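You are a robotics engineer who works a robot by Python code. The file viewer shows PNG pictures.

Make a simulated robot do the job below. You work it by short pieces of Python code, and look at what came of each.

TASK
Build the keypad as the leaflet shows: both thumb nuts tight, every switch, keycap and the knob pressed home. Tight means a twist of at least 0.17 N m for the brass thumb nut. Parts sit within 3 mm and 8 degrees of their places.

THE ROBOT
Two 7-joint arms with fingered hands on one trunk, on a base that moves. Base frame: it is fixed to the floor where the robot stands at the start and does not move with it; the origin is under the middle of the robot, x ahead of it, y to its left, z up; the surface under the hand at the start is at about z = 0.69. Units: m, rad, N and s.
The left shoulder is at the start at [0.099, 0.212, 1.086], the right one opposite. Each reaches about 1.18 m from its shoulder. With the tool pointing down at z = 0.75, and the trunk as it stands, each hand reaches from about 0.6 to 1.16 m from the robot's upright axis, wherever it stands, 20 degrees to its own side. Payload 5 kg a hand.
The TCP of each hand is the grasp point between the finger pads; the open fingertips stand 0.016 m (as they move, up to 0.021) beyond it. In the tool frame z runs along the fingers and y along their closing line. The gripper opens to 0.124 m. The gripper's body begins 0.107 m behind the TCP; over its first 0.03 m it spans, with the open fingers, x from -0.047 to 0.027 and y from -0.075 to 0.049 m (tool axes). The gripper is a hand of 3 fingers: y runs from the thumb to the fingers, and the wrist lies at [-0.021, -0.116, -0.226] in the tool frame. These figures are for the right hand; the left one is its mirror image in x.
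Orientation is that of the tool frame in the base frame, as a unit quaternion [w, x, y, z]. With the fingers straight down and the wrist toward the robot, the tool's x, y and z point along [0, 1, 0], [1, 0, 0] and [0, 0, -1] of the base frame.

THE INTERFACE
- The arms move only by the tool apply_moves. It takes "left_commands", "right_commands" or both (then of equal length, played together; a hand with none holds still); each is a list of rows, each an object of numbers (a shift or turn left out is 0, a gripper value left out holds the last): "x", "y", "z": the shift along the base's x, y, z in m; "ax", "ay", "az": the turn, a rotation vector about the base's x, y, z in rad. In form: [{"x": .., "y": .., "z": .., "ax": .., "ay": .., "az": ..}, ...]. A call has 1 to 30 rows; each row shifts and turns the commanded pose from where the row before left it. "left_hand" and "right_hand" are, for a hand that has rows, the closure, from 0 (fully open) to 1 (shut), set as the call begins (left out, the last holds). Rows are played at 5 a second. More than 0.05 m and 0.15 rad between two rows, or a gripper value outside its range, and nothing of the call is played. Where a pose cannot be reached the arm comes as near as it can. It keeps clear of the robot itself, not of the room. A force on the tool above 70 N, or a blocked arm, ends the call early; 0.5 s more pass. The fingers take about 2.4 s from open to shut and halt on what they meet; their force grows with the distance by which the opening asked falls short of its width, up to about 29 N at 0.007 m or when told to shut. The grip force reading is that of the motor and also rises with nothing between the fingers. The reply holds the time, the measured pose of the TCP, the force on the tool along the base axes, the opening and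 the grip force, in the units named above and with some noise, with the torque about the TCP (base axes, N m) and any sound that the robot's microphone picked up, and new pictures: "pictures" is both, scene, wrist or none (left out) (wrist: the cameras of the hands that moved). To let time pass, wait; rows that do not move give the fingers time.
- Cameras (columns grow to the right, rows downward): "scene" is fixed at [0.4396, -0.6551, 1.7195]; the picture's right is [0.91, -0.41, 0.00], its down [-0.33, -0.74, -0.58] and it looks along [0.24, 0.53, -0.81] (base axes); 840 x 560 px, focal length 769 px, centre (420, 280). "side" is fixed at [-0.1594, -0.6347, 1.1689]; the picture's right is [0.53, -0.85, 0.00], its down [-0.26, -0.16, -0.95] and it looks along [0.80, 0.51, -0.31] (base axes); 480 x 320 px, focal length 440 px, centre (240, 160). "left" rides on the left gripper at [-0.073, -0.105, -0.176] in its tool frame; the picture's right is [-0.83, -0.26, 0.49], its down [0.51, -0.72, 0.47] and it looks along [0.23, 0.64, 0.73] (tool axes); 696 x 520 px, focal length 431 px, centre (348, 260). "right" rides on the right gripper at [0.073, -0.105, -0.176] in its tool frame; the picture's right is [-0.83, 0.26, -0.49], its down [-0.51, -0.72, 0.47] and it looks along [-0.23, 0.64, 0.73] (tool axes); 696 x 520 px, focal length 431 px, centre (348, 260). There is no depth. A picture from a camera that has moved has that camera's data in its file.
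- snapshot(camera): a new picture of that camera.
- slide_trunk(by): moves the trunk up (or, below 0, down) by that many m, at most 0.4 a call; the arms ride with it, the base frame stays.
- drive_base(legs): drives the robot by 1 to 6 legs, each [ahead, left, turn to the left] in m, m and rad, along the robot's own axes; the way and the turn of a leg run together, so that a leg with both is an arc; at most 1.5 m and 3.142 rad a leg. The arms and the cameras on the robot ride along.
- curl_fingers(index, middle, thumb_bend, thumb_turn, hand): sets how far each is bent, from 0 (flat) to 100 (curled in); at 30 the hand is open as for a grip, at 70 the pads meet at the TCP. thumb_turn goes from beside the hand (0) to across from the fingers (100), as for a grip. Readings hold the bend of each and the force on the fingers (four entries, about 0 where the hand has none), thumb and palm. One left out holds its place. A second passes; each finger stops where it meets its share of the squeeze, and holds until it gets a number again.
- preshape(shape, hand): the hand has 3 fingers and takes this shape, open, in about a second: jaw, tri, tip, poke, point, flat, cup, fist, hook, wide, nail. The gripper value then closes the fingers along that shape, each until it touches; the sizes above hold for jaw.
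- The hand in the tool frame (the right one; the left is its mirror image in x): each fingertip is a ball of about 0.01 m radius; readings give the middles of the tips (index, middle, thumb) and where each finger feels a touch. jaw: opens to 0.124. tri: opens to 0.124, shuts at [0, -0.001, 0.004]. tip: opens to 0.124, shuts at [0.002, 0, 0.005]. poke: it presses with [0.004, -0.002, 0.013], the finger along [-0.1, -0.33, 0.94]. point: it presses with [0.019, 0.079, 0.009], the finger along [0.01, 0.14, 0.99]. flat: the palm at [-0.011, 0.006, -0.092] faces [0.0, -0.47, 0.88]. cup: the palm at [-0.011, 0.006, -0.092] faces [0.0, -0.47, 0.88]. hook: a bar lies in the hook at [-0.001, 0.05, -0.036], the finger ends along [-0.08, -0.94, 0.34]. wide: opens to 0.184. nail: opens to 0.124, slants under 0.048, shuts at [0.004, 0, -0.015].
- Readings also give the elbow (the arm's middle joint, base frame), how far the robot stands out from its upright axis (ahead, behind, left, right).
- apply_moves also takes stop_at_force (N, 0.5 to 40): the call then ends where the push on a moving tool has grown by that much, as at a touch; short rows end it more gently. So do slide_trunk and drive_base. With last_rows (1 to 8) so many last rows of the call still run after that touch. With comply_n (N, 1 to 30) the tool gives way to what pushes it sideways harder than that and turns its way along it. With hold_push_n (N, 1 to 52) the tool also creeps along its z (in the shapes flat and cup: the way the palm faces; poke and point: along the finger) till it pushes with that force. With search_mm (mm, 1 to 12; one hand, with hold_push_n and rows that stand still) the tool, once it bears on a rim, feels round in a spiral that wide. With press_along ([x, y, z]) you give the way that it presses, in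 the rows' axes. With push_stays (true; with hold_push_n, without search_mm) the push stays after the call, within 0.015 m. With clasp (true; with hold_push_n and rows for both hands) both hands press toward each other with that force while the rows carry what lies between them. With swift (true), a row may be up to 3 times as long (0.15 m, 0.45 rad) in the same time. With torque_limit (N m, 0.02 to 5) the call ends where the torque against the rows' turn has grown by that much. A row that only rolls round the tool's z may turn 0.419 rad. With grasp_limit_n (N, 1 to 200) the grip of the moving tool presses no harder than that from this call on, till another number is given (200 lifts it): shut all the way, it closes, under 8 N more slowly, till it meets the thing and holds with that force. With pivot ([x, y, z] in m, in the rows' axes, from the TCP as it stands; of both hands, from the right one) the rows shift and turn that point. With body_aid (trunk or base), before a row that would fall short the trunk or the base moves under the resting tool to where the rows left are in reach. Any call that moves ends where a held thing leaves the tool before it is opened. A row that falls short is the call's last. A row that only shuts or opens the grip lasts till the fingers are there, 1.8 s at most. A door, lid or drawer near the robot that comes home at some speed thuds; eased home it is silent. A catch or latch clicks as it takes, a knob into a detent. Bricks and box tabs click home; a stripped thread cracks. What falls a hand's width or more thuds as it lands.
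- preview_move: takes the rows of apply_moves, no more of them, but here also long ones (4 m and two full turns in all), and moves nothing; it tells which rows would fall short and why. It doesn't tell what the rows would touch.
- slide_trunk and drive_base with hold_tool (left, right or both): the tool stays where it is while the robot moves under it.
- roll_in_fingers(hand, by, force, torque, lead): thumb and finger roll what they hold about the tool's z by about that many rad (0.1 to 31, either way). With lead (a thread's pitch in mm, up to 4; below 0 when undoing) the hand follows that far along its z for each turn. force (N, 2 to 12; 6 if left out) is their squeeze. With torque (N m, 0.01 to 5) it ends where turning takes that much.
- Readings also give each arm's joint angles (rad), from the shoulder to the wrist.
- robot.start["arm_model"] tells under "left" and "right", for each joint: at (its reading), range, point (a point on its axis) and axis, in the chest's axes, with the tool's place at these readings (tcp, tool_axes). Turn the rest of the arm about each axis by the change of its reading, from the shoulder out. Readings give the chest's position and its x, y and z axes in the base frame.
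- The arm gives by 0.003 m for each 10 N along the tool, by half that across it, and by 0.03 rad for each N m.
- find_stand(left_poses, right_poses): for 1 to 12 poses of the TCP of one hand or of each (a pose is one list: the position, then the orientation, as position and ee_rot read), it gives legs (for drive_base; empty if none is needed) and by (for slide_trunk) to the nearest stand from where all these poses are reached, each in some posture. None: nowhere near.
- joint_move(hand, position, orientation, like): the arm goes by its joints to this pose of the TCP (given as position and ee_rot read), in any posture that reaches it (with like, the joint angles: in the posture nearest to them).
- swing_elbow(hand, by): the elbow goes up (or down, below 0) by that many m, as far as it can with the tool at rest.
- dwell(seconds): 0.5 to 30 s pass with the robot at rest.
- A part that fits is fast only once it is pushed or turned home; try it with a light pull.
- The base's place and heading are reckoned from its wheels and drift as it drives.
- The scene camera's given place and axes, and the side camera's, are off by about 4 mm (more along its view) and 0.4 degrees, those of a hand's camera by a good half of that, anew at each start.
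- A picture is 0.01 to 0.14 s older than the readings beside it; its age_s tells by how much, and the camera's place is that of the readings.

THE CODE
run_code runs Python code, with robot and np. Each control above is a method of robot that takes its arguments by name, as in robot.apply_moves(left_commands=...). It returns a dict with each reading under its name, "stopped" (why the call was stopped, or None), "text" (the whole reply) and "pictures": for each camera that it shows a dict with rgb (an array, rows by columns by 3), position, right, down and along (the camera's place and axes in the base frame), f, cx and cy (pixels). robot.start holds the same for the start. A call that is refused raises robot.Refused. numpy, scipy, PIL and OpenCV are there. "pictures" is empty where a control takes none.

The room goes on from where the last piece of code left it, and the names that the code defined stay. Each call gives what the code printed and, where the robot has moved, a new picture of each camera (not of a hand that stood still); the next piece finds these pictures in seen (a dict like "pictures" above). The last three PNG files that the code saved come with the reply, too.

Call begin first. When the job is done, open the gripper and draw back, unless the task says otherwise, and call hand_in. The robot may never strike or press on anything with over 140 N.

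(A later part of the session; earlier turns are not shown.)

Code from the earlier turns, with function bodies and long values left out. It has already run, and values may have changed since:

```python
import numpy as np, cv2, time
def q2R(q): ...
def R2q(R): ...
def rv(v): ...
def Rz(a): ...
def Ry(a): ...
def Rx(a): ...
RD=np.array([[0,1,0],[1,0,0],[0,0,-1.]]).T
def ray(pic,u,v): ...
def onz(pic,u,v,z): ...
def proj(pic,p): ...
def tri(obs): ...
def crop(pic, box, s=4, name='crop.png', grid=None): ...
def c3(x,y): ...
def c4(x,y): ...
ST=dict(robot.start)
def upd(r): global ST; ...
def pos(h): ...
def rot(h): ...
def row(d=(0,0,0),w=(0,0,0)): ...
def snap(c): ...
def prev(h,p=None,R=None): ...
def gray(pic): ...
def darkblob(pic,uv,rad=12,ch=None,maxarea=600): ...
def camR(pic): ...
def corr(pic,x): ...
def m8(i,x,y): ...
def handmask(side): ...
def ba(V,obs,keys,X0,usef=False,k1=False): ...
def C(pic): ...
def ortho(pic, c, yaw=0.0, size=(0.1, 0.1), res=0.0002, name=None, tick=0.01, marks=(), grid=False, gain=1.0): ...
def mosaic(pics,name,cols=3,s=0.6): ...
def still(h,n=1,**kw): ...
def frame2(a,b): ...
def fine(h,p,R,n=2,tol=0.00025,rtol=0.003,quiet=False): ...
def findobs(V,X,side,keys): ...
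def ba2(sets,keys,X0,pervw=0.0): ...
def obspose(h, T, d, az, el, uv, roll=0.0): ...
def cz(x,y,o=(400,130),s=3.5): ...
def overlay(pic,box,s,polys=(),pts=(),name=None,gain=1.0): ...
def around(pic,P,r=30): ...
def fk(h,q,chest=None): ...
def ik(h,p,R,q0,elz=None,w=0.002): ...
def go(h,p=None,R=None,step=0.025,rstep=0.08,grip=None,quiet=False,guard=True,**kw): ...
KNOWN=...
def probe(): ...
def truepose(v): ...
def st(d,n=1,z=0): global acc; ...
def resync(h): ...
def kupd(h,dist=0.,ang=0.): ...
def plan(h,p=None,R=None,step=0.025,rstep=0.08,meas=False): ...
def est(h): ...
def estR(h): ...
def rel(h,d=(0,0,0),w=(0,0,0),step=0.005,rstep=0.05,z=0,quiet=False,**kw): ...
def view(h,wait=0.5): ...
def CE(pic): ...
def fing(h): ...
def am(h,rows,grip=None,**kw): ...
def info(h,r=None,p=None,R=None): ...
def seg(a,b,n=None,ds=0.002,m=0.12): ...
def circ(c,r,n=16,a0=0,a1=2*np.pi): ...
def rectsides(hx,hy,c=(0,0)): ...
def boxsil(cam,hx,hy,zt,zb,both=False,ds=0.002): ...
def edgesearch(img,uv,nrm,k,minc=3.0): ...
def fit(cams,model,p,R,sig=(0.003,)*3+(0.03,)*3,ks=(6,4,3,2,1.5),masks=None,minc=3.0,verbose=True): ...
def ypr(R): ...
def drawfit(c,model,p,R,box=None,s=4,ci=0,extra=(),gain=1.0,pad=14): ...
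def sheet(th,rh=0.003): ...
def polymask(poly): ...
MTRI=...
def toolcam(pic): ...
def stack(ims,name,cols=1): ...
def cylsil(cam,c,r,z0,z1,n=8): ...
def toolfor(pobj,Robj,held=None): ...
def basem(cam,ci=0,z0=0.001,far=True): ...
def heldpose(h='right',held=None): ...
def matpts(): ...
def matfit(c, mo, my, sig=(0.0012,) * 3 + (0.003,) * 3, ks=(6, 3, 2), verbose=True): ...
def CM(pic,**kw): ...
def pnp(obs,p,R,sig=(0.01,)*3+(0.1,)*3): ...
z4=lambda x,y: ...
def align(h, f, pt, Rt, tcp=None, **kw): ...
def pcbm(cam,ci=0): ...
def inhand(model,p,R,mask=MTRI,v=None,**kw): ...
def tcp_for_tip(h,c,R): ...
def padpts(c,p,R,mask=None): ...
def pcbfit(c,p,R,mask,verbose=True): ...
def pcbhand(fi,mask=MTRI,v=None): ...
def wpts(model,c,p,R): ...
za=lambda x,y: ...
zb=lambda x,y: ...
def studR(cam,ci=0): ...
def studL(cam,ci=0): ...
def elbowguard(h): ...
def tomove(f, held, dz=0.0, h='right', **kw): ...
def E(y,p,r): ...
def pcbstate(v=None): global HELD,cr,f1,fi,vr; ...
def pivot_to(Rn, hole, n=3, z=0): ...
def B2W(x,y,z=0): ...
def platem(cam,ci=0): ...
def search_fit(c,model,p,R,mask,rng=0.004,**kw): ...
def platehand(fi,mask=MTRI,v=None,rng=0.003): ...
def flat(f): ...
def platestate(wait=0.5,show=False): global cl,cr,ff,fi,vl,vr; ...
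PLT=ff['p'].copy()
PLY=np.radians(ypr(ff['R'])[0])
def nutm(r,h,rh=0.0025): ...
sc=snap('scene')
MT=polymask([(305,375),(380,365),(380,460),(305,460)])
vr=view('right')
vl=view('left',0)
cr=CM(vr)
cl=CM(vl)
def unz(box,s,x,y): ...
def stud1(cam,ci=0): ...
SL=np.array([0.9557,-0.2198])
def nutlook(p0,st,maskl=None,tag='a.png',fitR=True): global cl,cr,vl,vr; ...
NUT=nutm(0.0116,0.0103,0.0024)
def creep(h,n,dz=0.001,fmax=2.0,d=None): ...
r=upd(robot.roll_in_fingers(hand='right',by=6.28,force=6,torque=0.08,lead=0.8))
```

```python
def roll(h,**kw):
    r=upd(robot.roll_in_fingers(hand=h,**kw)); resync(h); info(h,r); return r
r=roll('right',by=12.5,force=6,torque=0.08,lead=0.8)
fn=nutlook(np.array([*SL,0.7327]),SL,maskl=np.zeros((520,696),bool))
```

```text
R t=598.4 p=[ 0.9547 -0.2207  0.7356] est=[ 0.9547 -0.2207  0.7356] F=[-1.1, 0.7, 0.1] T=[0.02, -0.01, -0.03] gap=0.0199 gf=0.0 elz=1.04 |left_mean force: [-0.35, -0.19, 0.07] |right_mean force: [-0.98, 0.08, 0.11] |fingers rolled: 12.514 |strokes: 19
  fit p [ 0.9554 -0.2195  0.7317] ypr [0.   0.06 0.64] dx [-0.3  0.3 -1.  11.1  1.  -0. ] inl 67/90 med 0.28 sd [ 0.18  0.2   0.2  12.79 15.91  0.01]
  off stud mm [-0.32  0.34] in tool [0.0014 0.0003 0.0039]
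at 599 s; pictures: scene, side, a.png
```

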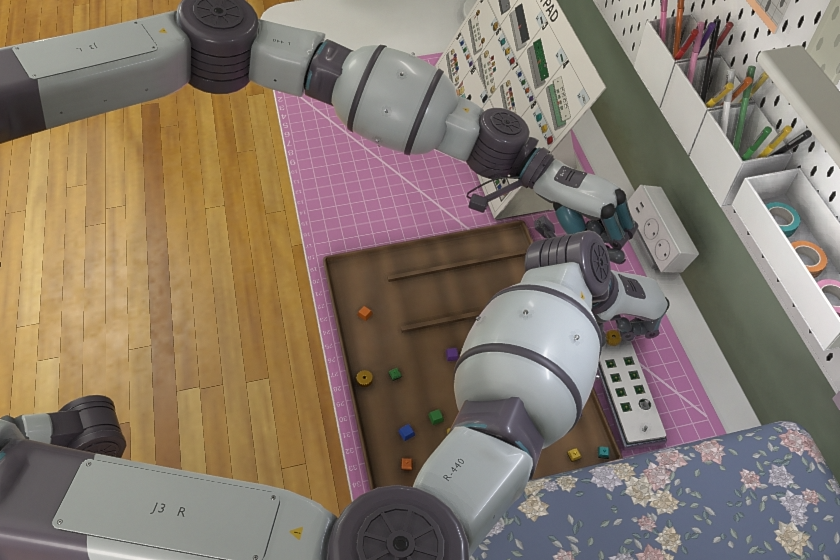

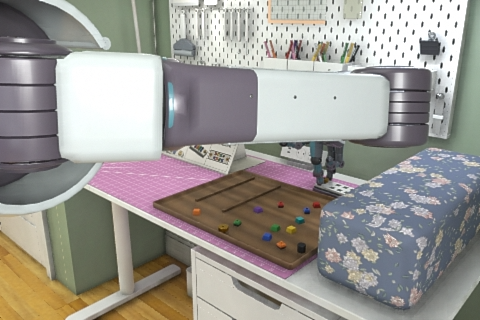

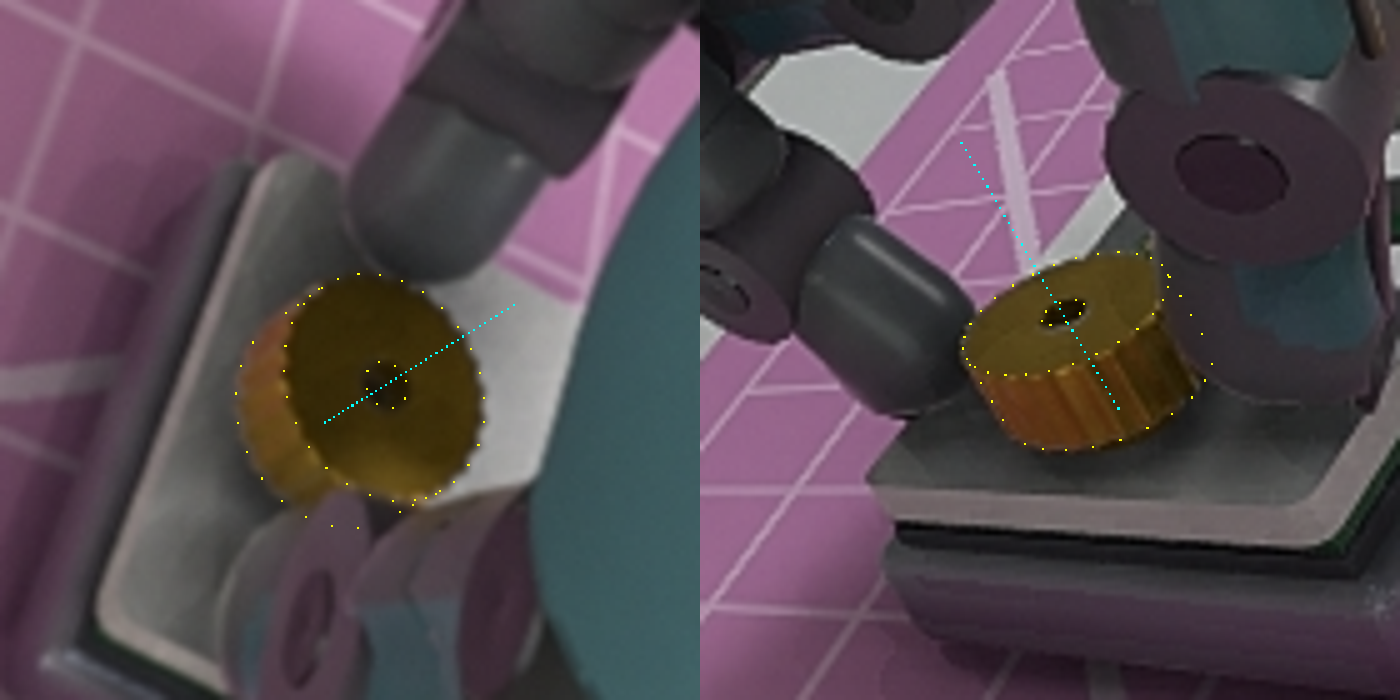

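```python
r=roll('right',by=6.28,force=6,torque=0.08,lead=0.8)
fn=nutlook(np.array([*SL,0.731]),SL,maskl=np.zeros((520,696),bool))
```

```text
R t=625.8 p=[ 0.9553 -0.2203  0.7335] est=[ 0.9553 -0.2203  0.7335] F=[-1.5, -0.8, 0.8] T=[-0.01, 0.02, -0.04] gap=0.0301 gf=0.0 elz=1.02 STOPPED: the twist at the wrist rose to the torque asked for |left_mean force: [-0.12, -0.01, -0.03] |right_mean force: [-0.39, 0.1, 1.84] |right_touch: [[0.002, 0.0109, 0.0025], None, [0.0018, -0.017, 0.0075]] |fingers rolled: 2.513 |strokes: 5
  fit p [ 0.9556 -0.2197  0.7313] ypr [-0.    0.21 -0.55] dx [-0.1  0.1  0.3 -9.6  3.6 -0. ] inl 73/90 med 0.29 sd [ 0.17  0.17  0.18 14.45 14.65  0.01]
  off stud mm [-0.15  0.06] in tool [0.0005 0.0003 0.0022]
at 626 s; pictures: scene, right, side, a.png
```

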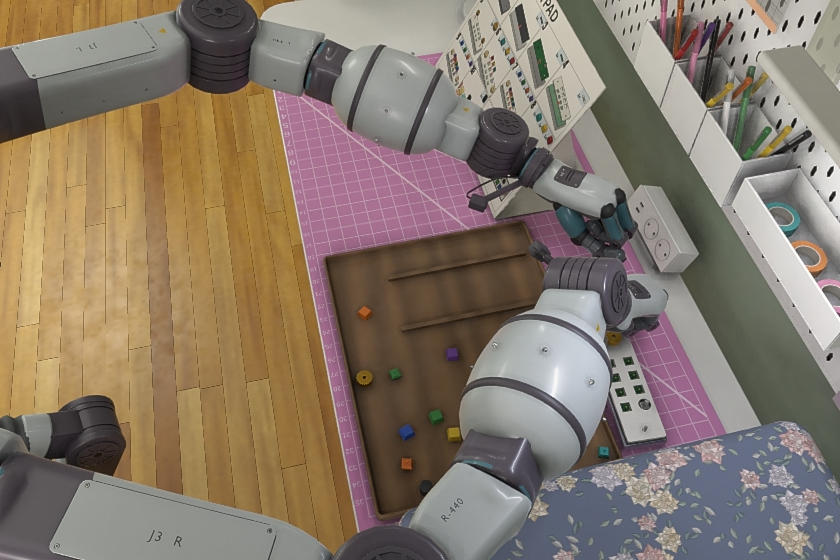

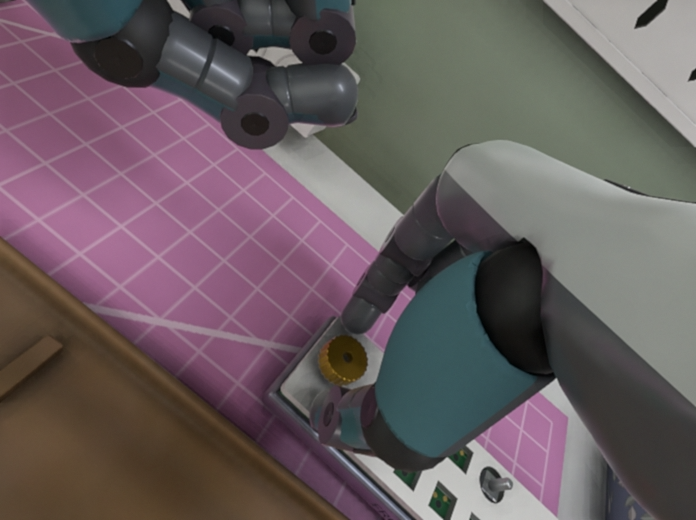

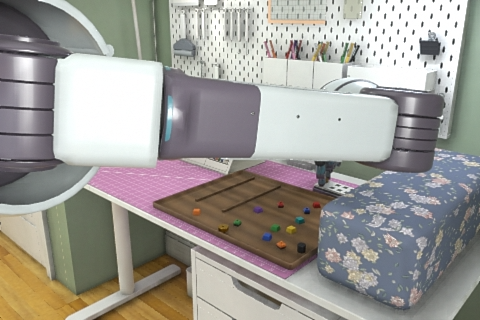

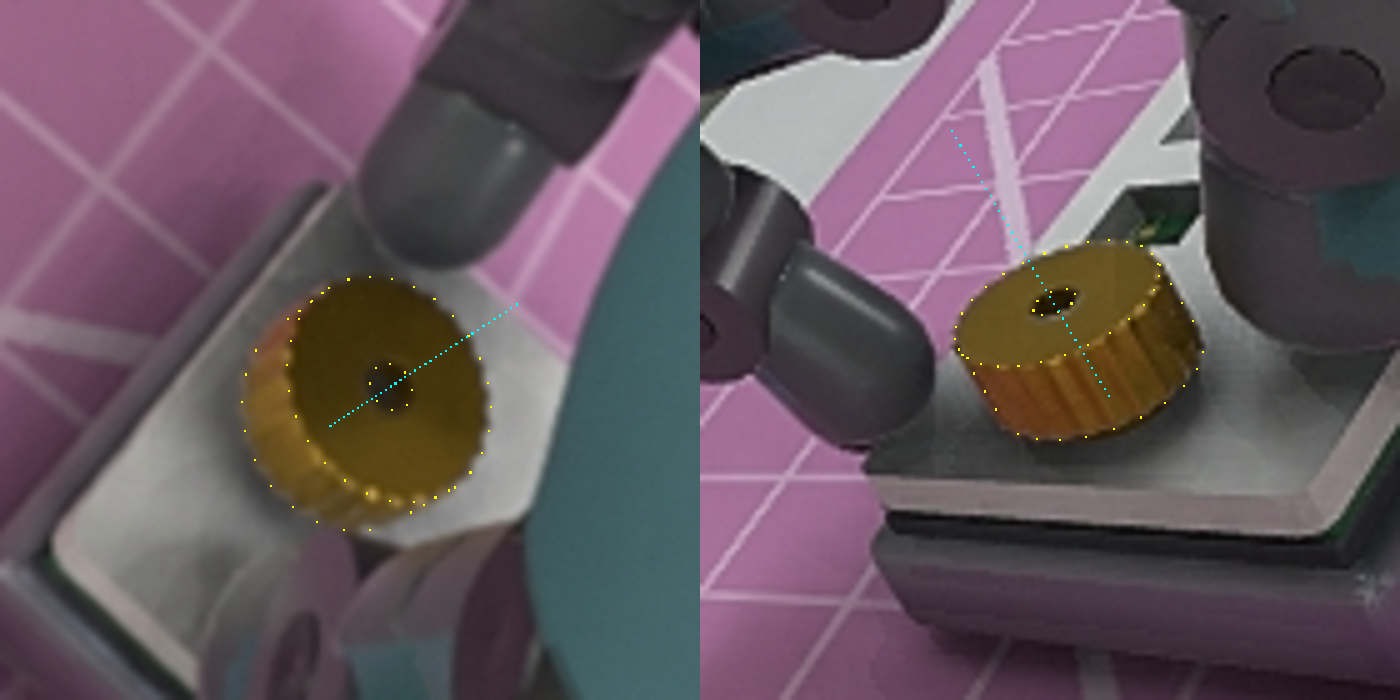

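```python
print(np.round(ypr(rot('right')@RD.T),1)); fing('right')
def avg(h,n=8):
    T=[];F=[];P=[]
    for i in range(n):
        r=still(h,1); T.append(ST[h+'_ft_torque']); F.append(ST[h+'_wrist_force'])
        ex=[(k,r[k]) for k in r if k not in KNOWN and 'touch' not in k and 'mean' not in k]
        if ex: print('   ',ex)
    return np.mean(F,0),np.mean(T,0)
Rw=Rz(np.radians(3))@RD
tg=np.array([0.9555,-0.2196,0])-Rw@np.array([0.001,-0.001,0])
go('right',(tg[0],tg[1],0.7353),Rw,step=0.003,rstep=0.04)
t0=ST['time_s']; F0,T0=avg('right',10); print('zero',F0,T0,ST['time_s']-t0)
r=still('right',6,grip=1.0,grasp_limit_n=20); info('right',r); fing('right')
F,T=avg('right',6); print(F-F0,T-T0)
```

```text
[ 2.9 -0.3  0.6]
  tips [[0.0013, 0.0246, 0.005], [-0.012, -0.0052, -0.0577], [-0.0002, -0.0281, 0.0038]] forces [2.1, 0.0, 0.0, 0.1, 0.0, 0.0] gap 0.0306 gf 0.0
R t=627.0 p=[ 0.9568 -0.2197  0.7365] est=[ 0.9567 -0.2201  0.7359] F=[0.1, 0.9, -0.3] T=[-0.02, 0.02, 0.03] gap=0.0306 gf=0.1 elz=1.02 eR=[0.003, -0.003, -0.004]
zero [0.   0.14 0.31] [ 0.006 -0.     0.002] 3.1000000000000227
R t=632.3 p=[ 0.9565 -0.2198  0.7364] est=[ 0.9567 -0.22    0.7363] F=[-1.8, -0.6, 0.6] T=[0.0, -0.02, -0.09] gap=0.0165 gf=19.7 elz=1.02 |left_mean force: [-0.08, -0.09, -0.03] |right_mean force: [-0.57, -0.25, 0.05] |right_touch: [[0.0019, 0.0094, 0.0047], None, [-0.0003, -0.0135, 0.0028]]
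  tips [[0.0023, 0.0162, 0.005], [-0.0125, -0.0035, -0.0699], [-0.0003, -0.0214, 0.0026]] forces [17.7, 0.0, 0.0, 0.0, 19.4, 0.0] gap 0.0165 gf 19.7
[-1.4167 -0.0733 -0.5267] [ 0.0023 -0.01   -0.0403]
at 634 s; pictures: scene, right, side
```

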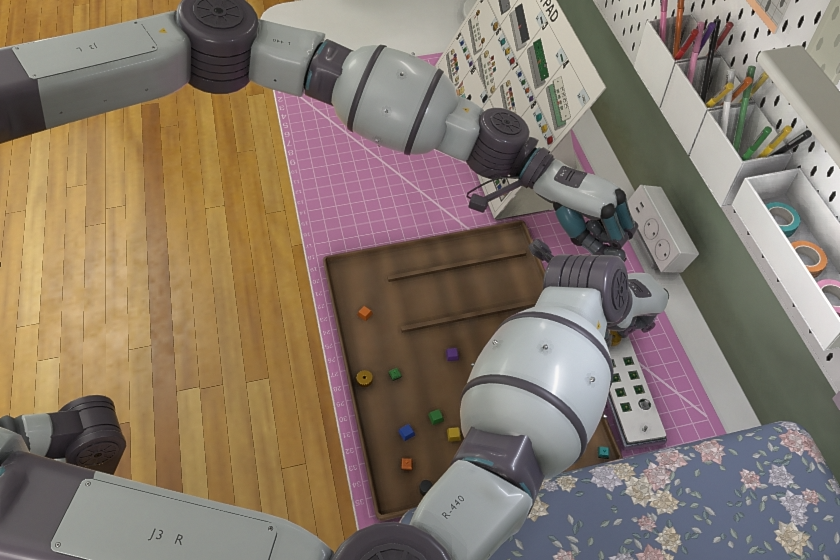

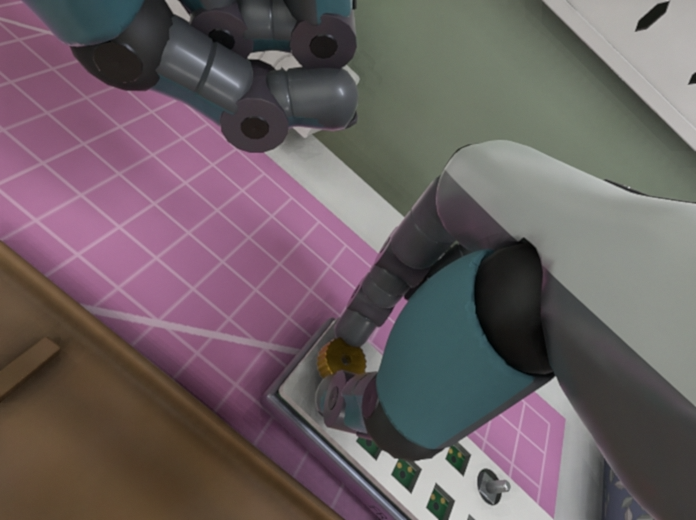

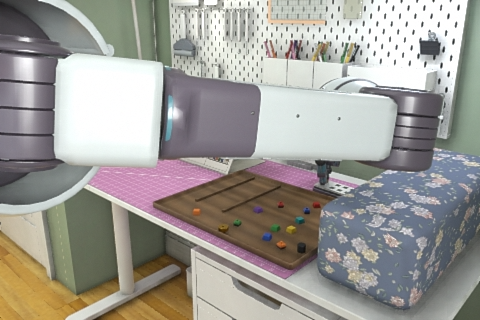

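```python
ref=view('left',0); cref=CM(ref,verbose=False)
def patchshift(a,b,uv,r=14):
    u,v=int(uv[0]),int(uv[1]); A=gray(a).astype(np.float32); B=gray(b).astype(np.float32)
    m=8; t=A[v-r:v+r,u-r:u+r]; s=B[max(v-r-m,0):v+r+m,max(u-r-m,0):u+r+m]
    c=cv2.matchTemplate(s,t,cv2.TM_CCOEFF_NORMED); j=np.unravel_index(c.argmax(),c.shape); o=[]
    for ax in (1,0):
        i=list(j); d=0
        if 0<j[ax]<c.shape[ax]-1:
            i[ax]-=1; a0=c[tuple(i)]; i[ax]+=2; a2=c[tuple(i)]; d=0.5*(a0-a2)/(a0-2*c[j]+a2)
        o.append(j[ax]+d-m)
    return np.round(o,2),round(float(c.max()),2)
pa=proj(cref,B2W(-0.03,0.088,0.0)); pb=proj(cref,B2W(-0.028,-0.01,0.003)); print(pa,pb)
crop(ref,(480,160,696,420),3,'a.png')
def twist(h,steps,da,tmax,pts,T0):
    tot=0
    for i in range(steps):
        r=am(h,[row(w=(0,0,-da)),row()]); tot+=da
        ex=[(k,r[k]) for k in r if k not in KNOWN and 'touch' not in k and 'mean' not in k]
        T1=ST[h+'_ft_torque'][2]
        F,T=avg(h,4); v=snap('left' if h=='right' else 'right')
        print('a=%.2f'%tot,'Tz first %.2f mean %.3f'%(T1,T[2]-T0[2]),'F',np.round(F,1),'gap',ST[h+'_finger_gap'],'gf',ST[h+'_grasp_force'],[patchshift(ref,v,p) for p in pts],ex,r['stopped'])
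        if T[2]-T0[2]>tmax or r['stopped']: break
twist('right',8,0.06,0.22,[pa,pb],T0)
```

```text
[615.245  378.4118] [676.0139 267.1985]
a=0.06 Tz first 0.04 mean 0.033 F [-2.1  0.8  0. ] gap 0.0154 gf 20.1 [(array([-0.11, -0.05]), 0.99), (array([-0.03, -0.06]), 1.0)] [] None
a=0.12 Tz first 0.05 mean 0.063 F [-0.4 -0.1  0.4] gap 0.0154 gf 20.1 [(array([-0.19, -0.29]), 0.98), (array([-0.02, -0.08]), 1.0)] [] None
a=0.18 Tz first 0.06 mean 0.060 F [-0.9 -0.6 -0.2] gap 0.0147 gf 19.8 [(array([-0.14, -0.06]), 0.99), (array([-0.02, -0.08]), 0.99)] [] None
a=0.24 Tz first 0.08 mean 0.090 F [-2.5 -2.9 -0.2] gap 0.0146 gf 19.9 [(array([-0.09,  0.09]), 0.98), (array([ 0.  , -0.03]), 0.99)] [] None
a=0.30 Tz first 0.06 mean 0.101 F [-1.6 -3.   0. ] gap 0.0152 gf 20.2 [(array([-0.13,  0.1 ]), 0.94), (array([0.08, 0.11]), 0.99)] [] None
a=0.36 Tz first 0.11 mean 0.096 F [-2.  -1.4  0.3] gap 0.0151 gf 20.1 [(array([-0.29,  0.04]), 0.92), (array([0.06, 0.06]), 0.99)] [] None
a=0.42 Tz first 0.11 mean 0.088 F [-0.4  0.2 -0. ] gap 0.0152 gf 20.0 [(array([-0.39, -0.08]), 0.91), (array([0.07, 0.06]), 0.99)] [] None
a=0.48 Tz first 0.09 mean 0.101 F [-3.6  1.2 -0.2] gap 0.0152 gf 20.0 [(array([-0.38,  0.01]), 0.87), (array([0.1 , 0.16]), 0.99)] [] None
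at 649 s; pictures: scene, right, side, a.png
```

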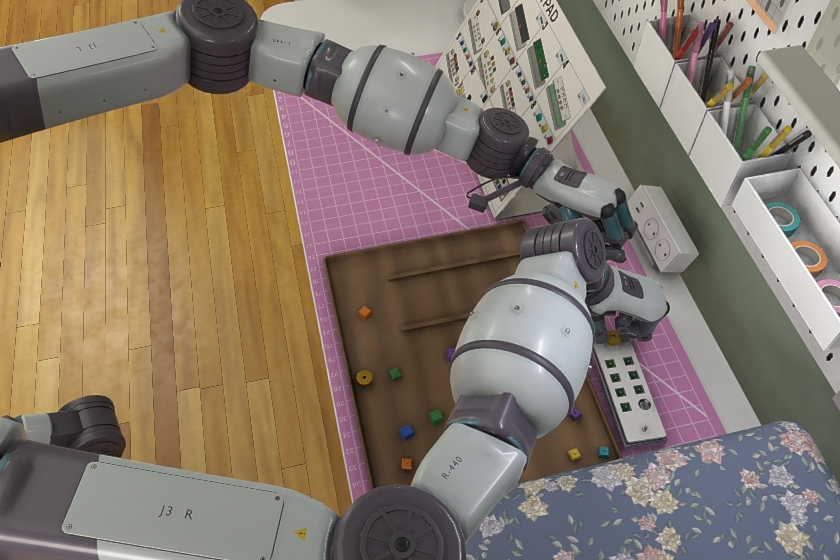

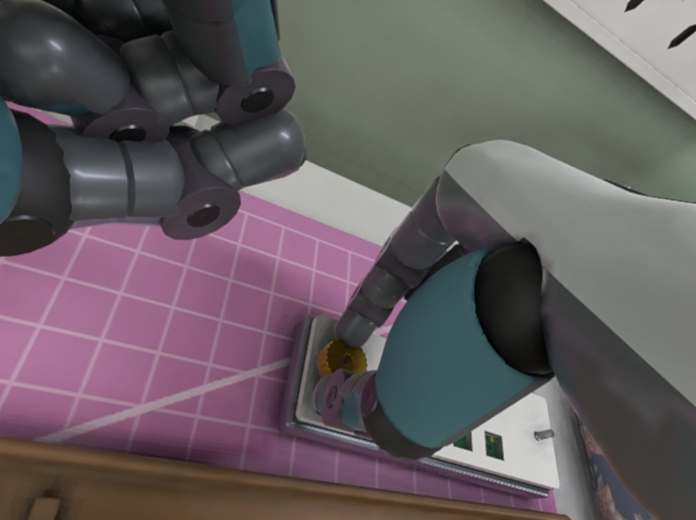

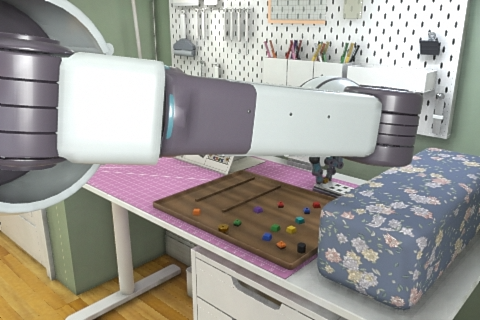

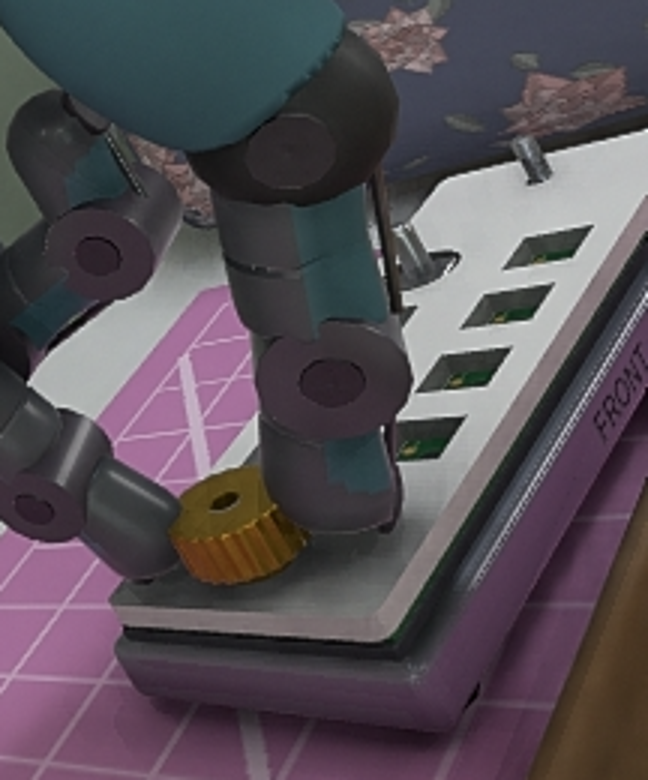

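```python
def regrip(h,st,yaw,z,lim=20,off=(0.001,-0.0015,0)):
    r=still(h,4,grip=0.73)
    Rw=Rz(np.radians(yaw))@RD
    tg=np.array([st[0],st[1],0])-Rw@np.array(off)
    go(h,(tg[0],tg[1],z),Rw,step=0.003,rstep=0.07,quiet=True)
    still(h,2); F0,T0=avg(h,8)
    r=still(h,6,grip=1.0,grasp_limit_n=lim); info(h,r)
    print('zero',np.round(F0,2),np.round(T0,3))
    return T0
T0=regrip('right',(0.9555,-0.2196),14,0.7353)
va=snap('right')
twist('right',6,0.1,0.22,[pa,pb],T0*0.5)
vb=snap('right')
stack([crop(v,(305,315,385,395),8,None) for v in (va,vb)],'a.png',2)
```

```text
R t=659.3 p=[ 0.9572 -0.2215  0.735 ] est=[ 0.9572 -0.2209  0.7351] F=[-2.1, -1.0, 0.1] T=[0.03, -0.01, 0.02] gap=0.0215 gf=19.9 elz=1.01 |left_mean force: [-0.12, 0.07, -0.03] |right_mean force: [-1.35, -0.64, 0.09] |right_touch: [[0.002, 0.0104, 0.0033], None, [0.0013, -0.013, 0.0033]]
zero [ 0.16 -0.24  0.34] [-0.01  -0.001  0.   ]
a=0.10 Tz first 0.02 mean 0.050 F [-1.2 -1.4  0. ] gap 0.0209 gf 19.6 [(array([-0.26, -0.14]), 0.99), (array([-0.03, -0.13]), 0.99)] [] None
a=0.20 Tz first 0.05 mean 0.042 F [-2.9 -6.8  0. ] gap 0.0202 gf 20.3 [(array([-1.07,  0.92]), 0.99), (array([-0.9 ,  1.09]), 0.99)] [] None
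a=0.30 Tz first 0.06 mean 0.080 F [-2.4 -6.9  0.1] gap 0.0197 gf 20.1 [(array([-2.25,  2.08]), 0.97), (array([-1.  ,  0.96]), 0.98)] [] None
a=0.40 Tz first 0.12 mean 0.098 F [-2.  -6.  -0.7] gap 0.0193 gf 19.7 [(array([-6.05,  4.72]), 0.97), (array([-1.86,  2.24]), 0.98)] [] None
a=0.50 Tz first 0.11 mean 0.133 F [-3.5 -5.9 -0.2] gap 0.0194 gf 19.8 [(array([-8.  ,  6.94]), 0.99), (array([-3.81,  5.2 ]), 0.97)] [] None
a=0.60 Tz first 0.14 mean 0.130 F [-4.  -4.6  0.4] gap 0.0193 gf 20.1 [(array([-8.  ,  6.67]), 0.93), (array([-3.97,  4.95]), 0.97)] [] None
at 670 s; pictures: scene, right, side, a.png
```

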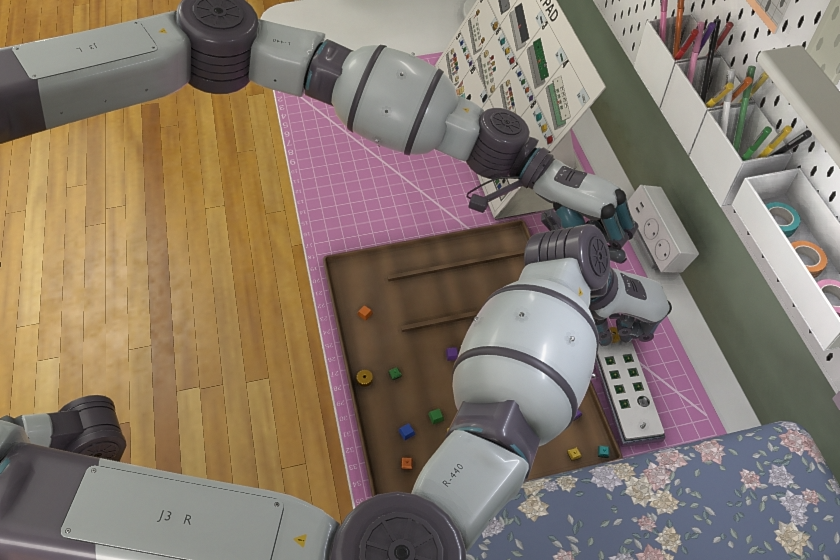

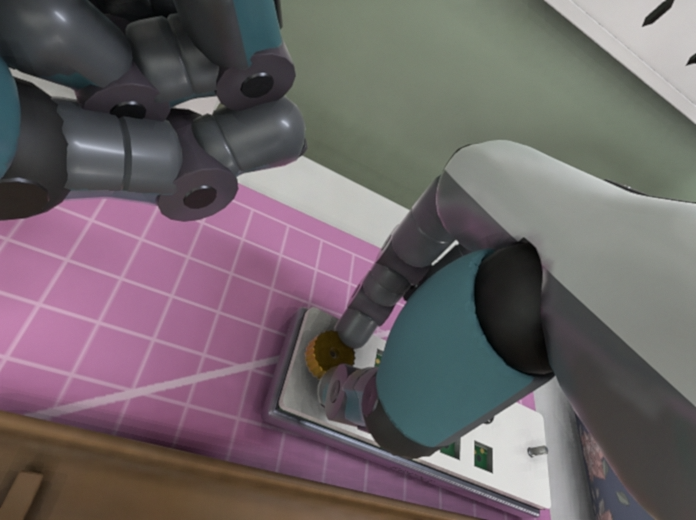

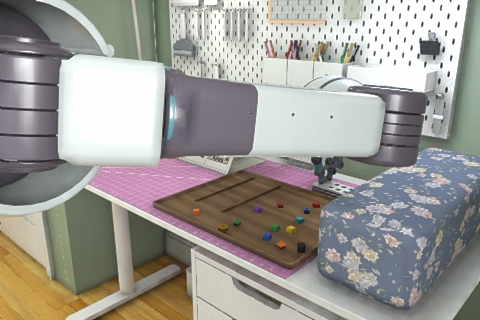

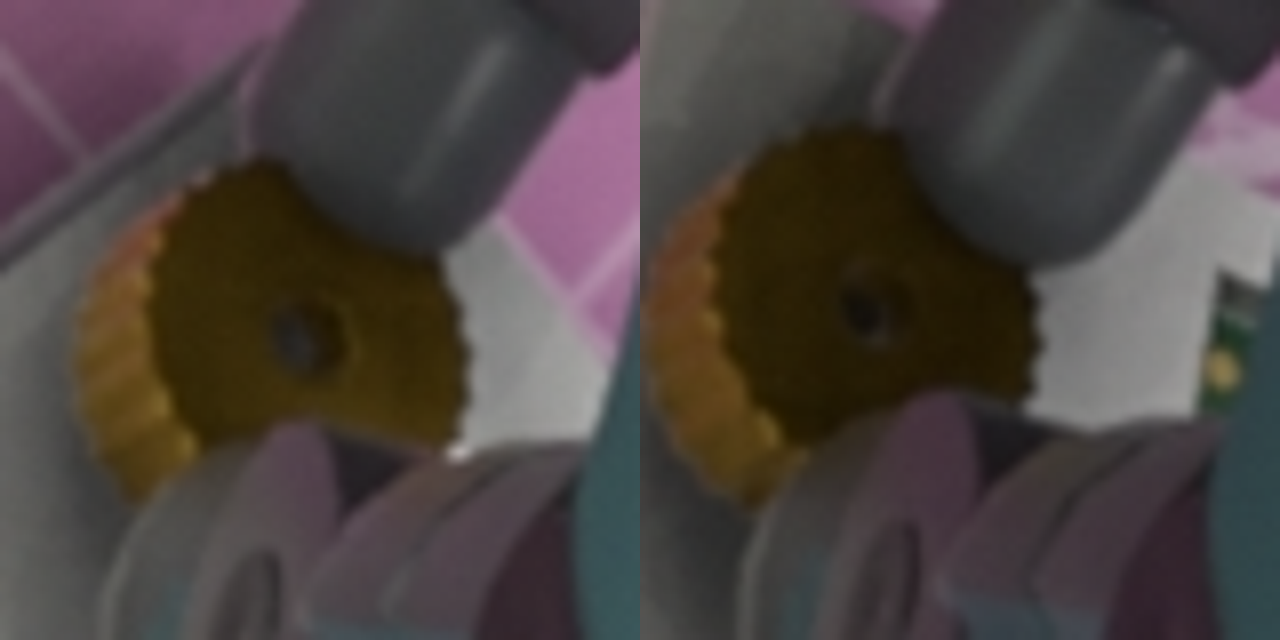

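```python
r=still('right',5,grip=0.66); info('right',r)
r=rel('right',(0,0,0.035),step=0.007)
go('right',(0.935,-0.285,0.80),Rz(np.radians(-5))@RD,step=0.015)
vr=view('right'); vl=view('left',0); cr=CM(vr); cl=CM(vl)
PLT0=PLT.copy(); PLY0=PLY
f0=fit([cl],platem,PLT+[0.001,0.005,0],Rz(PLY-0.02),sig=(0.004,0.004,0.0002,0.001,0.001,0.03),ks=(8,6,4,3,2))
fp=fit([cr,cl],platem,f0['p'],f0['R'],sig=(0.002,0.002,0.001,0.005,0.005,0.02),masks=[MTRI,None],ks=(4,3,2,1.5))
stack([drawfit(cr,platem,fp['p'],fp['R'],s=3),drawfit(cl,platem,fp['p'],fp['R'],s=3)],'a.png',2)
```

```text
R t=673.9 p=[ 0.9564 -0.2247  0.7355] est=[ 0.9571 -0.2231  0.7347] F=[-0.3, -0.3, -0.1] T=[0.02, -0.03, 0.0] gap=0.0418 gf=0.1 elz=1.01 |left_mean force: [-0.19, 0.01, -0.13] |right_mean force: [-0.76, -1.21, 0.09]
R t=675.3 p=[ 0.956  -0.2226  0.7704] est=[ 0.9569 -0.223   0.7699] F=[0.1, -0.8, 0.8] T=[0.03, 0.0, 0.0] gap=0.0418 gf=0.0 elz=1.03
R t=676.9 p=[ 0.9357 -0.282   0.7994] est=[ 0.9354 -0.2833  0.7997] F=[0.5, -0.1, 0.6] T=[-0.04, 0.01, -0.01] gap=0.0417 gf=0.1 elz=1.04 eR=[-0.004, -0.001, -0.0]
  mat x [ 0.8 -1.8 -0.2 -0.   1.1 -0.9] n 261 med 0.11 sd [0.37 0.34 0.27 0.93 1.33 0.55]
  mat x [ 1.3 -1.2  0.1  1.1  1.7 -0.7] n 188 med 0.11 sd [0.26 0.21 0.33 0.62 0.93 0.76]
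  fit p [ 0.9374 -0.2861  0.7182] ypr [-15.59  -0.01  -0.05] dx [-0.3 -0.2  0.2 -1.   0.1 11.6] inl 285/307 med 0.07 sd [0.12 0.3  0.16 0.84 0.88 1.53]
  fit p [ 0.9376 -0.2868  0.7178] ypr [-15.76  -0.18  -0.23] dx [ 0.2 -0.7 -0.3 -3.7 -2.  -3. ] inl 503/541 med 0.13 sd [0.05 0.08 0.06 1.09 1.67 1.17]
at 677 s; pictures: scene, right, side, a.png
```

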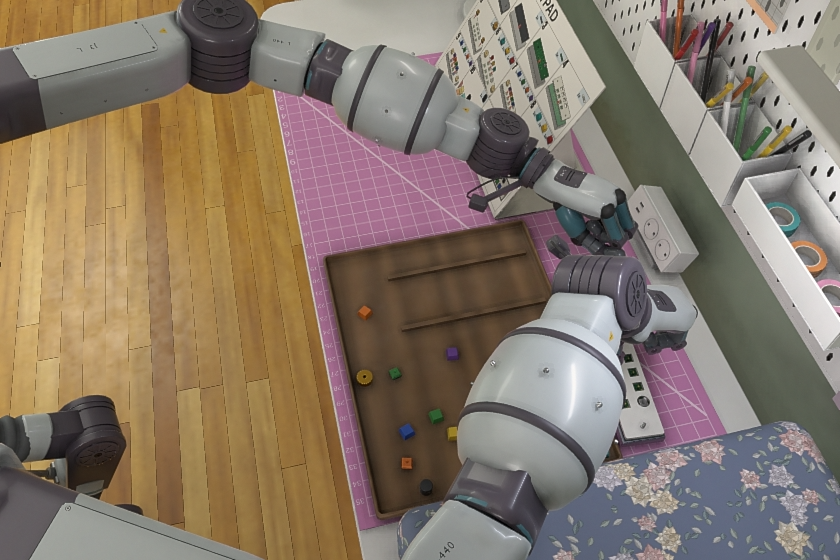

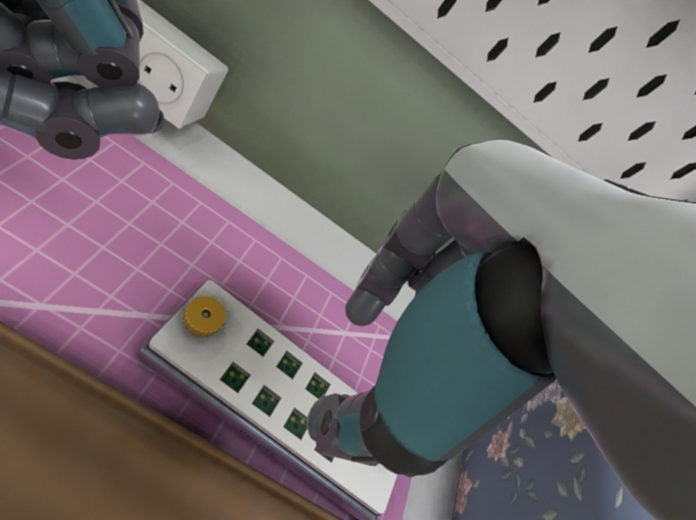

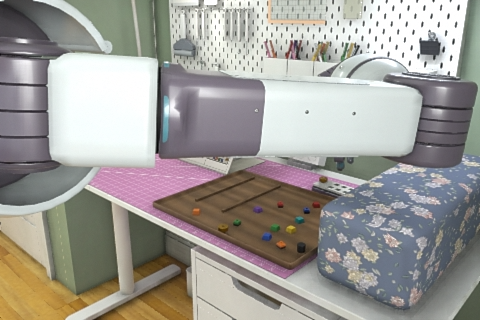

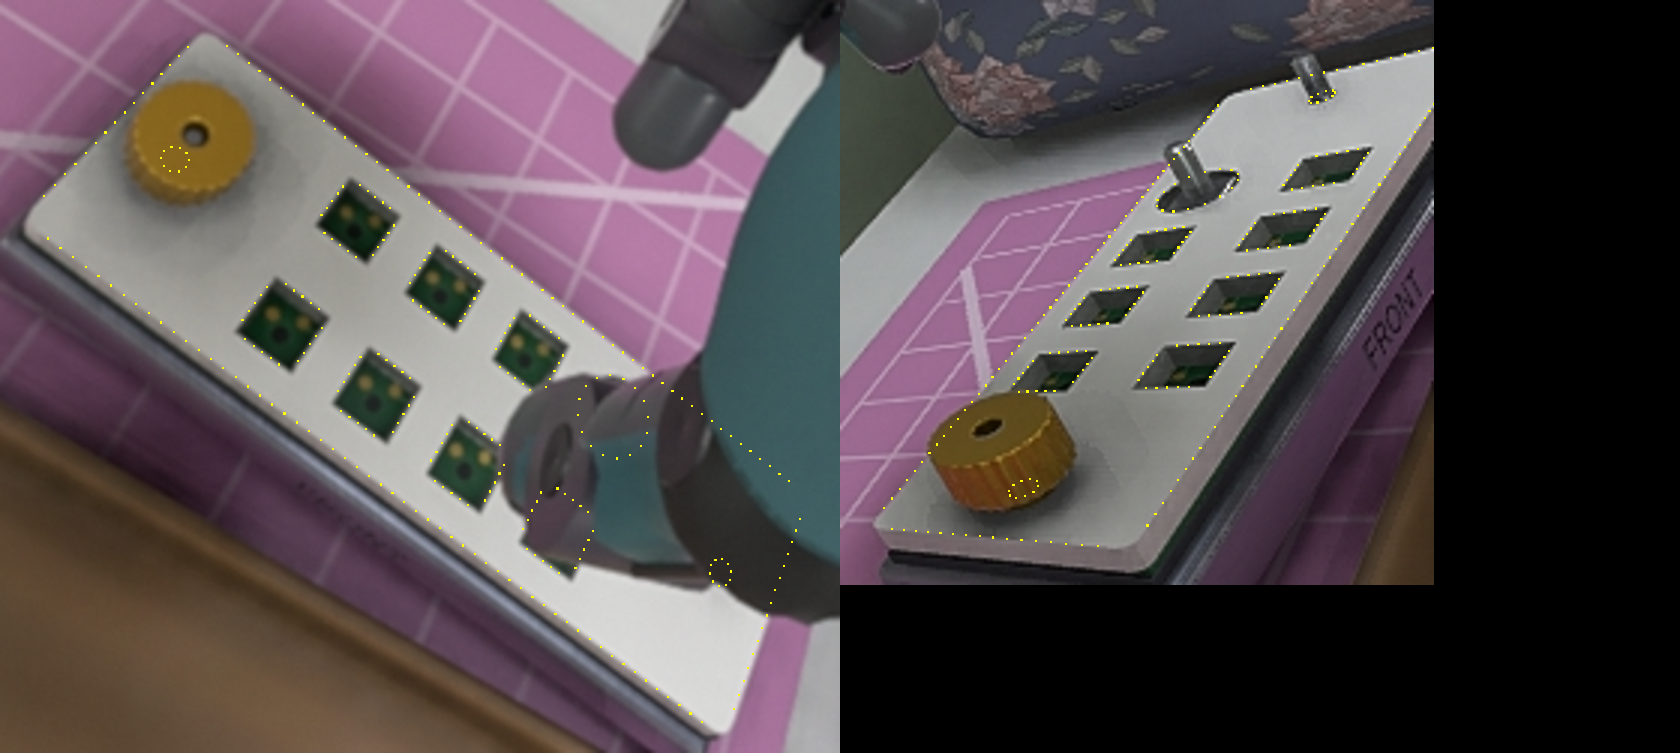

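```python
PLT=np.array([0.9376,-0.2866,0.7180]); PLY=np.radians(-15.7)
fnut=fit([cr,cl],NUT,PLT+Rz(PLY)@[0,0.074,0.013],np.eye(3),sig=(0.002,0.002,0.002,0.01,0.01,1e-5),ks=(4,3,2,1.5))
upd(robot.preshape(shape='tri',hand='right'))
for g in (0.6,0.75,0.85,0.9):
    still('right',7,grip=g,grasp_limit_n=20); print(g,end=''); fing('right')
still('right',5,grip=0.72)
s0=snap('scene')
for uv in [(365,313),(406,464),(327,256),(525,224),(379,516),(700,440),(300,230)]:
    print(uv,patchshift(sc,s0,uv,10))
```

```text
fit p [ 0.9577 -0.2161  0.7316] ypr [ 0.   -0.15 -0.08] dx [ 0.1 -0.7  0.6 -1.4 -2.6 -0. ] inl 86/108 med 0.30 sd [0.13 0.12 0.15 8.5  8.52 0.01]
0.6  tips [[0.0119, 0.0341, 0.0055], [-0.0129, 0.0337, 0.005], [0.0006, -0.0349, 0.0032]] forces [0.0, 0.1, 0.1, 0.0, 0.0, 0.1] gap 0.05 gf 0.1
0.75  tips [[0.0116, 0.0248, 0.0057], [-0.0122, 0.0245, 0.0054], [-0.0001, -0.026, 0.0039]] forces [0.1, 0.0, 0.0, 0.0, 0.0, 0.0] gap 0.0316 gf 0.1
0.85  tips [[0.0116, 0.0186, 0.0055], [-0.0125, 0.0188, 0.0054], [-0.0003, -0.0205, 0.0047]] forces [0.1, 0.1, 0.0, 0.0, 0.0, 0.0] gap 0.0182 gf 0.0
0.9  tips [[0.0121, 0.0146, 0.0056], [-0.0124, 0.0159, 0.0056], [-0.0001, -0.0171, 0.0029]] forces [0.1, 0.0, 0.1, 0.0, 0.0, 0.1] gap 0.0126 gf 0.0
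(365, 313) (array([ 0.12, -0.52]), 0.93)
(406, 464) (array([-4.91, -5.21]), 0.22)
(327, 256) (array([-0.07, -0.49]), 0.98)
(525, 224) (array([-0.26, -0.44]), 0.92)
(379, 516) (array([-8, -8]), 0.78)
(700, 440) (array([-0.03, -0.12]), 0.92)
(300, 230) (array([ 0.04, -0.3 ]), 0.98)
at 690 s; pictures: scene, right, side
```

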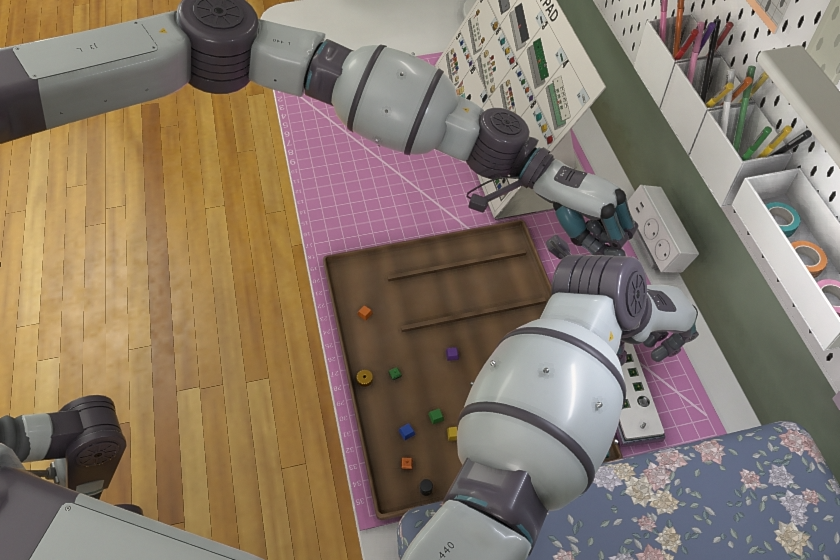

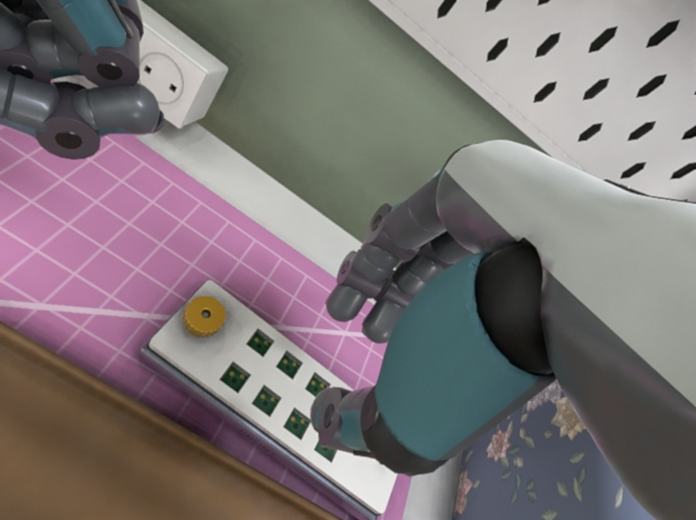

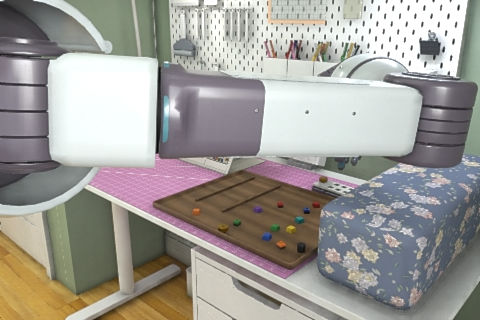

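```python
SL=np.array([0.9577,-0.2160])
OFT=(0,0.0012,0)
Rw=Rz(np.radians(10))@RD
tg=np.array([*SL,0])-Rw@np.array(OFT)
go('right',(tg[0],tg[1],0.765),Rw,step=0.015,quiet=True)
go('right',(tg[0],tg[1],0.7353),Rw,step=0.005,stop_at_force=3)
still('right',2); F0,T0=avg('right',8); print('zero',F0,T0)
ref=view('left',0); cref=CM(ref,verbose=False)
pa=proj(cref,PLT+Rz(PLY)@[-0.03,0.088,-0.009]); pb=proj(cref,PLT+Rz(PLY)@[-0.028,-0.01,-0.006])
r=still('right',6,grip=1.0,grasp_limit_n=20); info('right',r); fing('right')
def twist(h,steps,da,tmax,pts,T0,off=OFT):
    tot=0; F=np.array(ST[h+'_mean force']); out=[]
    for i in range(steps):
        o=estR(h)@np.array(off); d=o-Rz(-da)@o
        d[:2]+=np.clip(F[:2]*0.00012,-0.0008,0.0008)*(np.linalg.norm(F[:2])>1.2)
        r=am(h,[row(d,(0,0,-da)),row()]); tot+=da
        ex=[(k,r[k]) for k in r if k not in KNOWN and 'touch' not in k and 'mean' not in k]
        T1=ST[h+'_ft_torque'][2]
        F,T=avg(h,4); v=snap('left' if h=='right' else 'right')
        Tz=T[2]-T0[2]-np.cross(o,F)[2]; out.append(Tz)
        sh=[patchshift(ref,v,p) for p in pts]
        print('a=%.2f'%tot,'Tz first %.2f mean %.3f'%(T1,Tz),'F',np.round(F,1),'gap',ST[h+'_finger_gap'],'gf',ST[h+'_grasp_force'],[(s[0].tolist(),s[1]) for s in sh],ex,r['stopped'])
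        if Tz>tmax or r['stopped'] or any(np.abs(s[0]).max()>2.5 and s[1]>0.9 for s in sh): break
    return out
va=snap('right')
twist('right',6,0.09,0.23,[pa,pb],T0*0.5)
vb=snap('right')
stack([crop(v,(305,305,385,385),8,None) for v in (va,vb)],'a.png',2)
```

```text
R t=693.0 p=[ 0.9579 -0.2152  0.7344] est=[ 0.9571 -0.2158  0.7349] F=[-0.5, -0.3, -0.3] T=[-0.02, 0.02, 0.01] gap=0.0352 gf=0.0 elz=1.01 eR=[0.002, -0.007, 0.004]
zero [-0.0375 -0.0375  0.225 ] [-0.0012 -0.0012  0.0025]
R t=698.1 p=[ 0.9577 -0.2157  0.7341] est=[ 0.9573 -0.2158  0.7347] F=[1.3, 2.7, -0.8] T=[-0.01, -0.04, 0.04] gap=0.0143 gf=19.6 elz=1.01 |left_mean force: [0.01, 0.0, -0.05] |right_mean force: [0.58, 0.46, 0.12] |right_touch: [[0.0068, 0.0095, 0.0053], [-0.008, 0.0082, 0.0048], [0.0013, -0.0102, 0.0032]]
  tips [[0.0131, 0.0134, 0.0049], [-0.0135, 0.0131, 0.0038], [-0.0004, -0.0172, 0.0031]] forces [9.6, 8.3, 0.0, 0.0, 15.4, 0.0] gap 0.0143 gf 19.6
a=0.09 Tz first 0.14 mean 0.109 F [ 1.4  2.2 -0. ] gap 0.0129 gf 20.2 [([-0.01, -0.19], 0.98), ([0.1, 0.18], 0.99)] [] None
a=0.18 Tz first 0.13 mean 0.123 F [ 0.6  0.6 -0.3] gap 0.0128 gf 19.8 [([-0.0, -0.06], 0.99), ([0.11, 0.19], 0.99)] [] None
a=0.27 Tz first 0.11 mean 0.122 F [0.1 1.2 1. ] gap 0.0123 gf 20.2 [([0.01, -0.02], 0.99), ([0.11, 0.19], 0.99)] [] None
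a=0.36 Tz first 0.09 mean 0.139 F [ 1.2 -2.7 -0.4] gap 0.0129 gf 19.9 [([-0.02, 0.05], 0.99), ([0.11, 0.19], 0.99)] [] None
a=0.45 Tz first 0.14 mean 0.132 F [-1.3 -2.8  0.1] gap 0.0129 gf 20.2 [([0.17, 0.26], 0.95), ([-2.95, 5.07], 0.99)] [] None
at 708 s; pictures: scene, right, side, a.png
```

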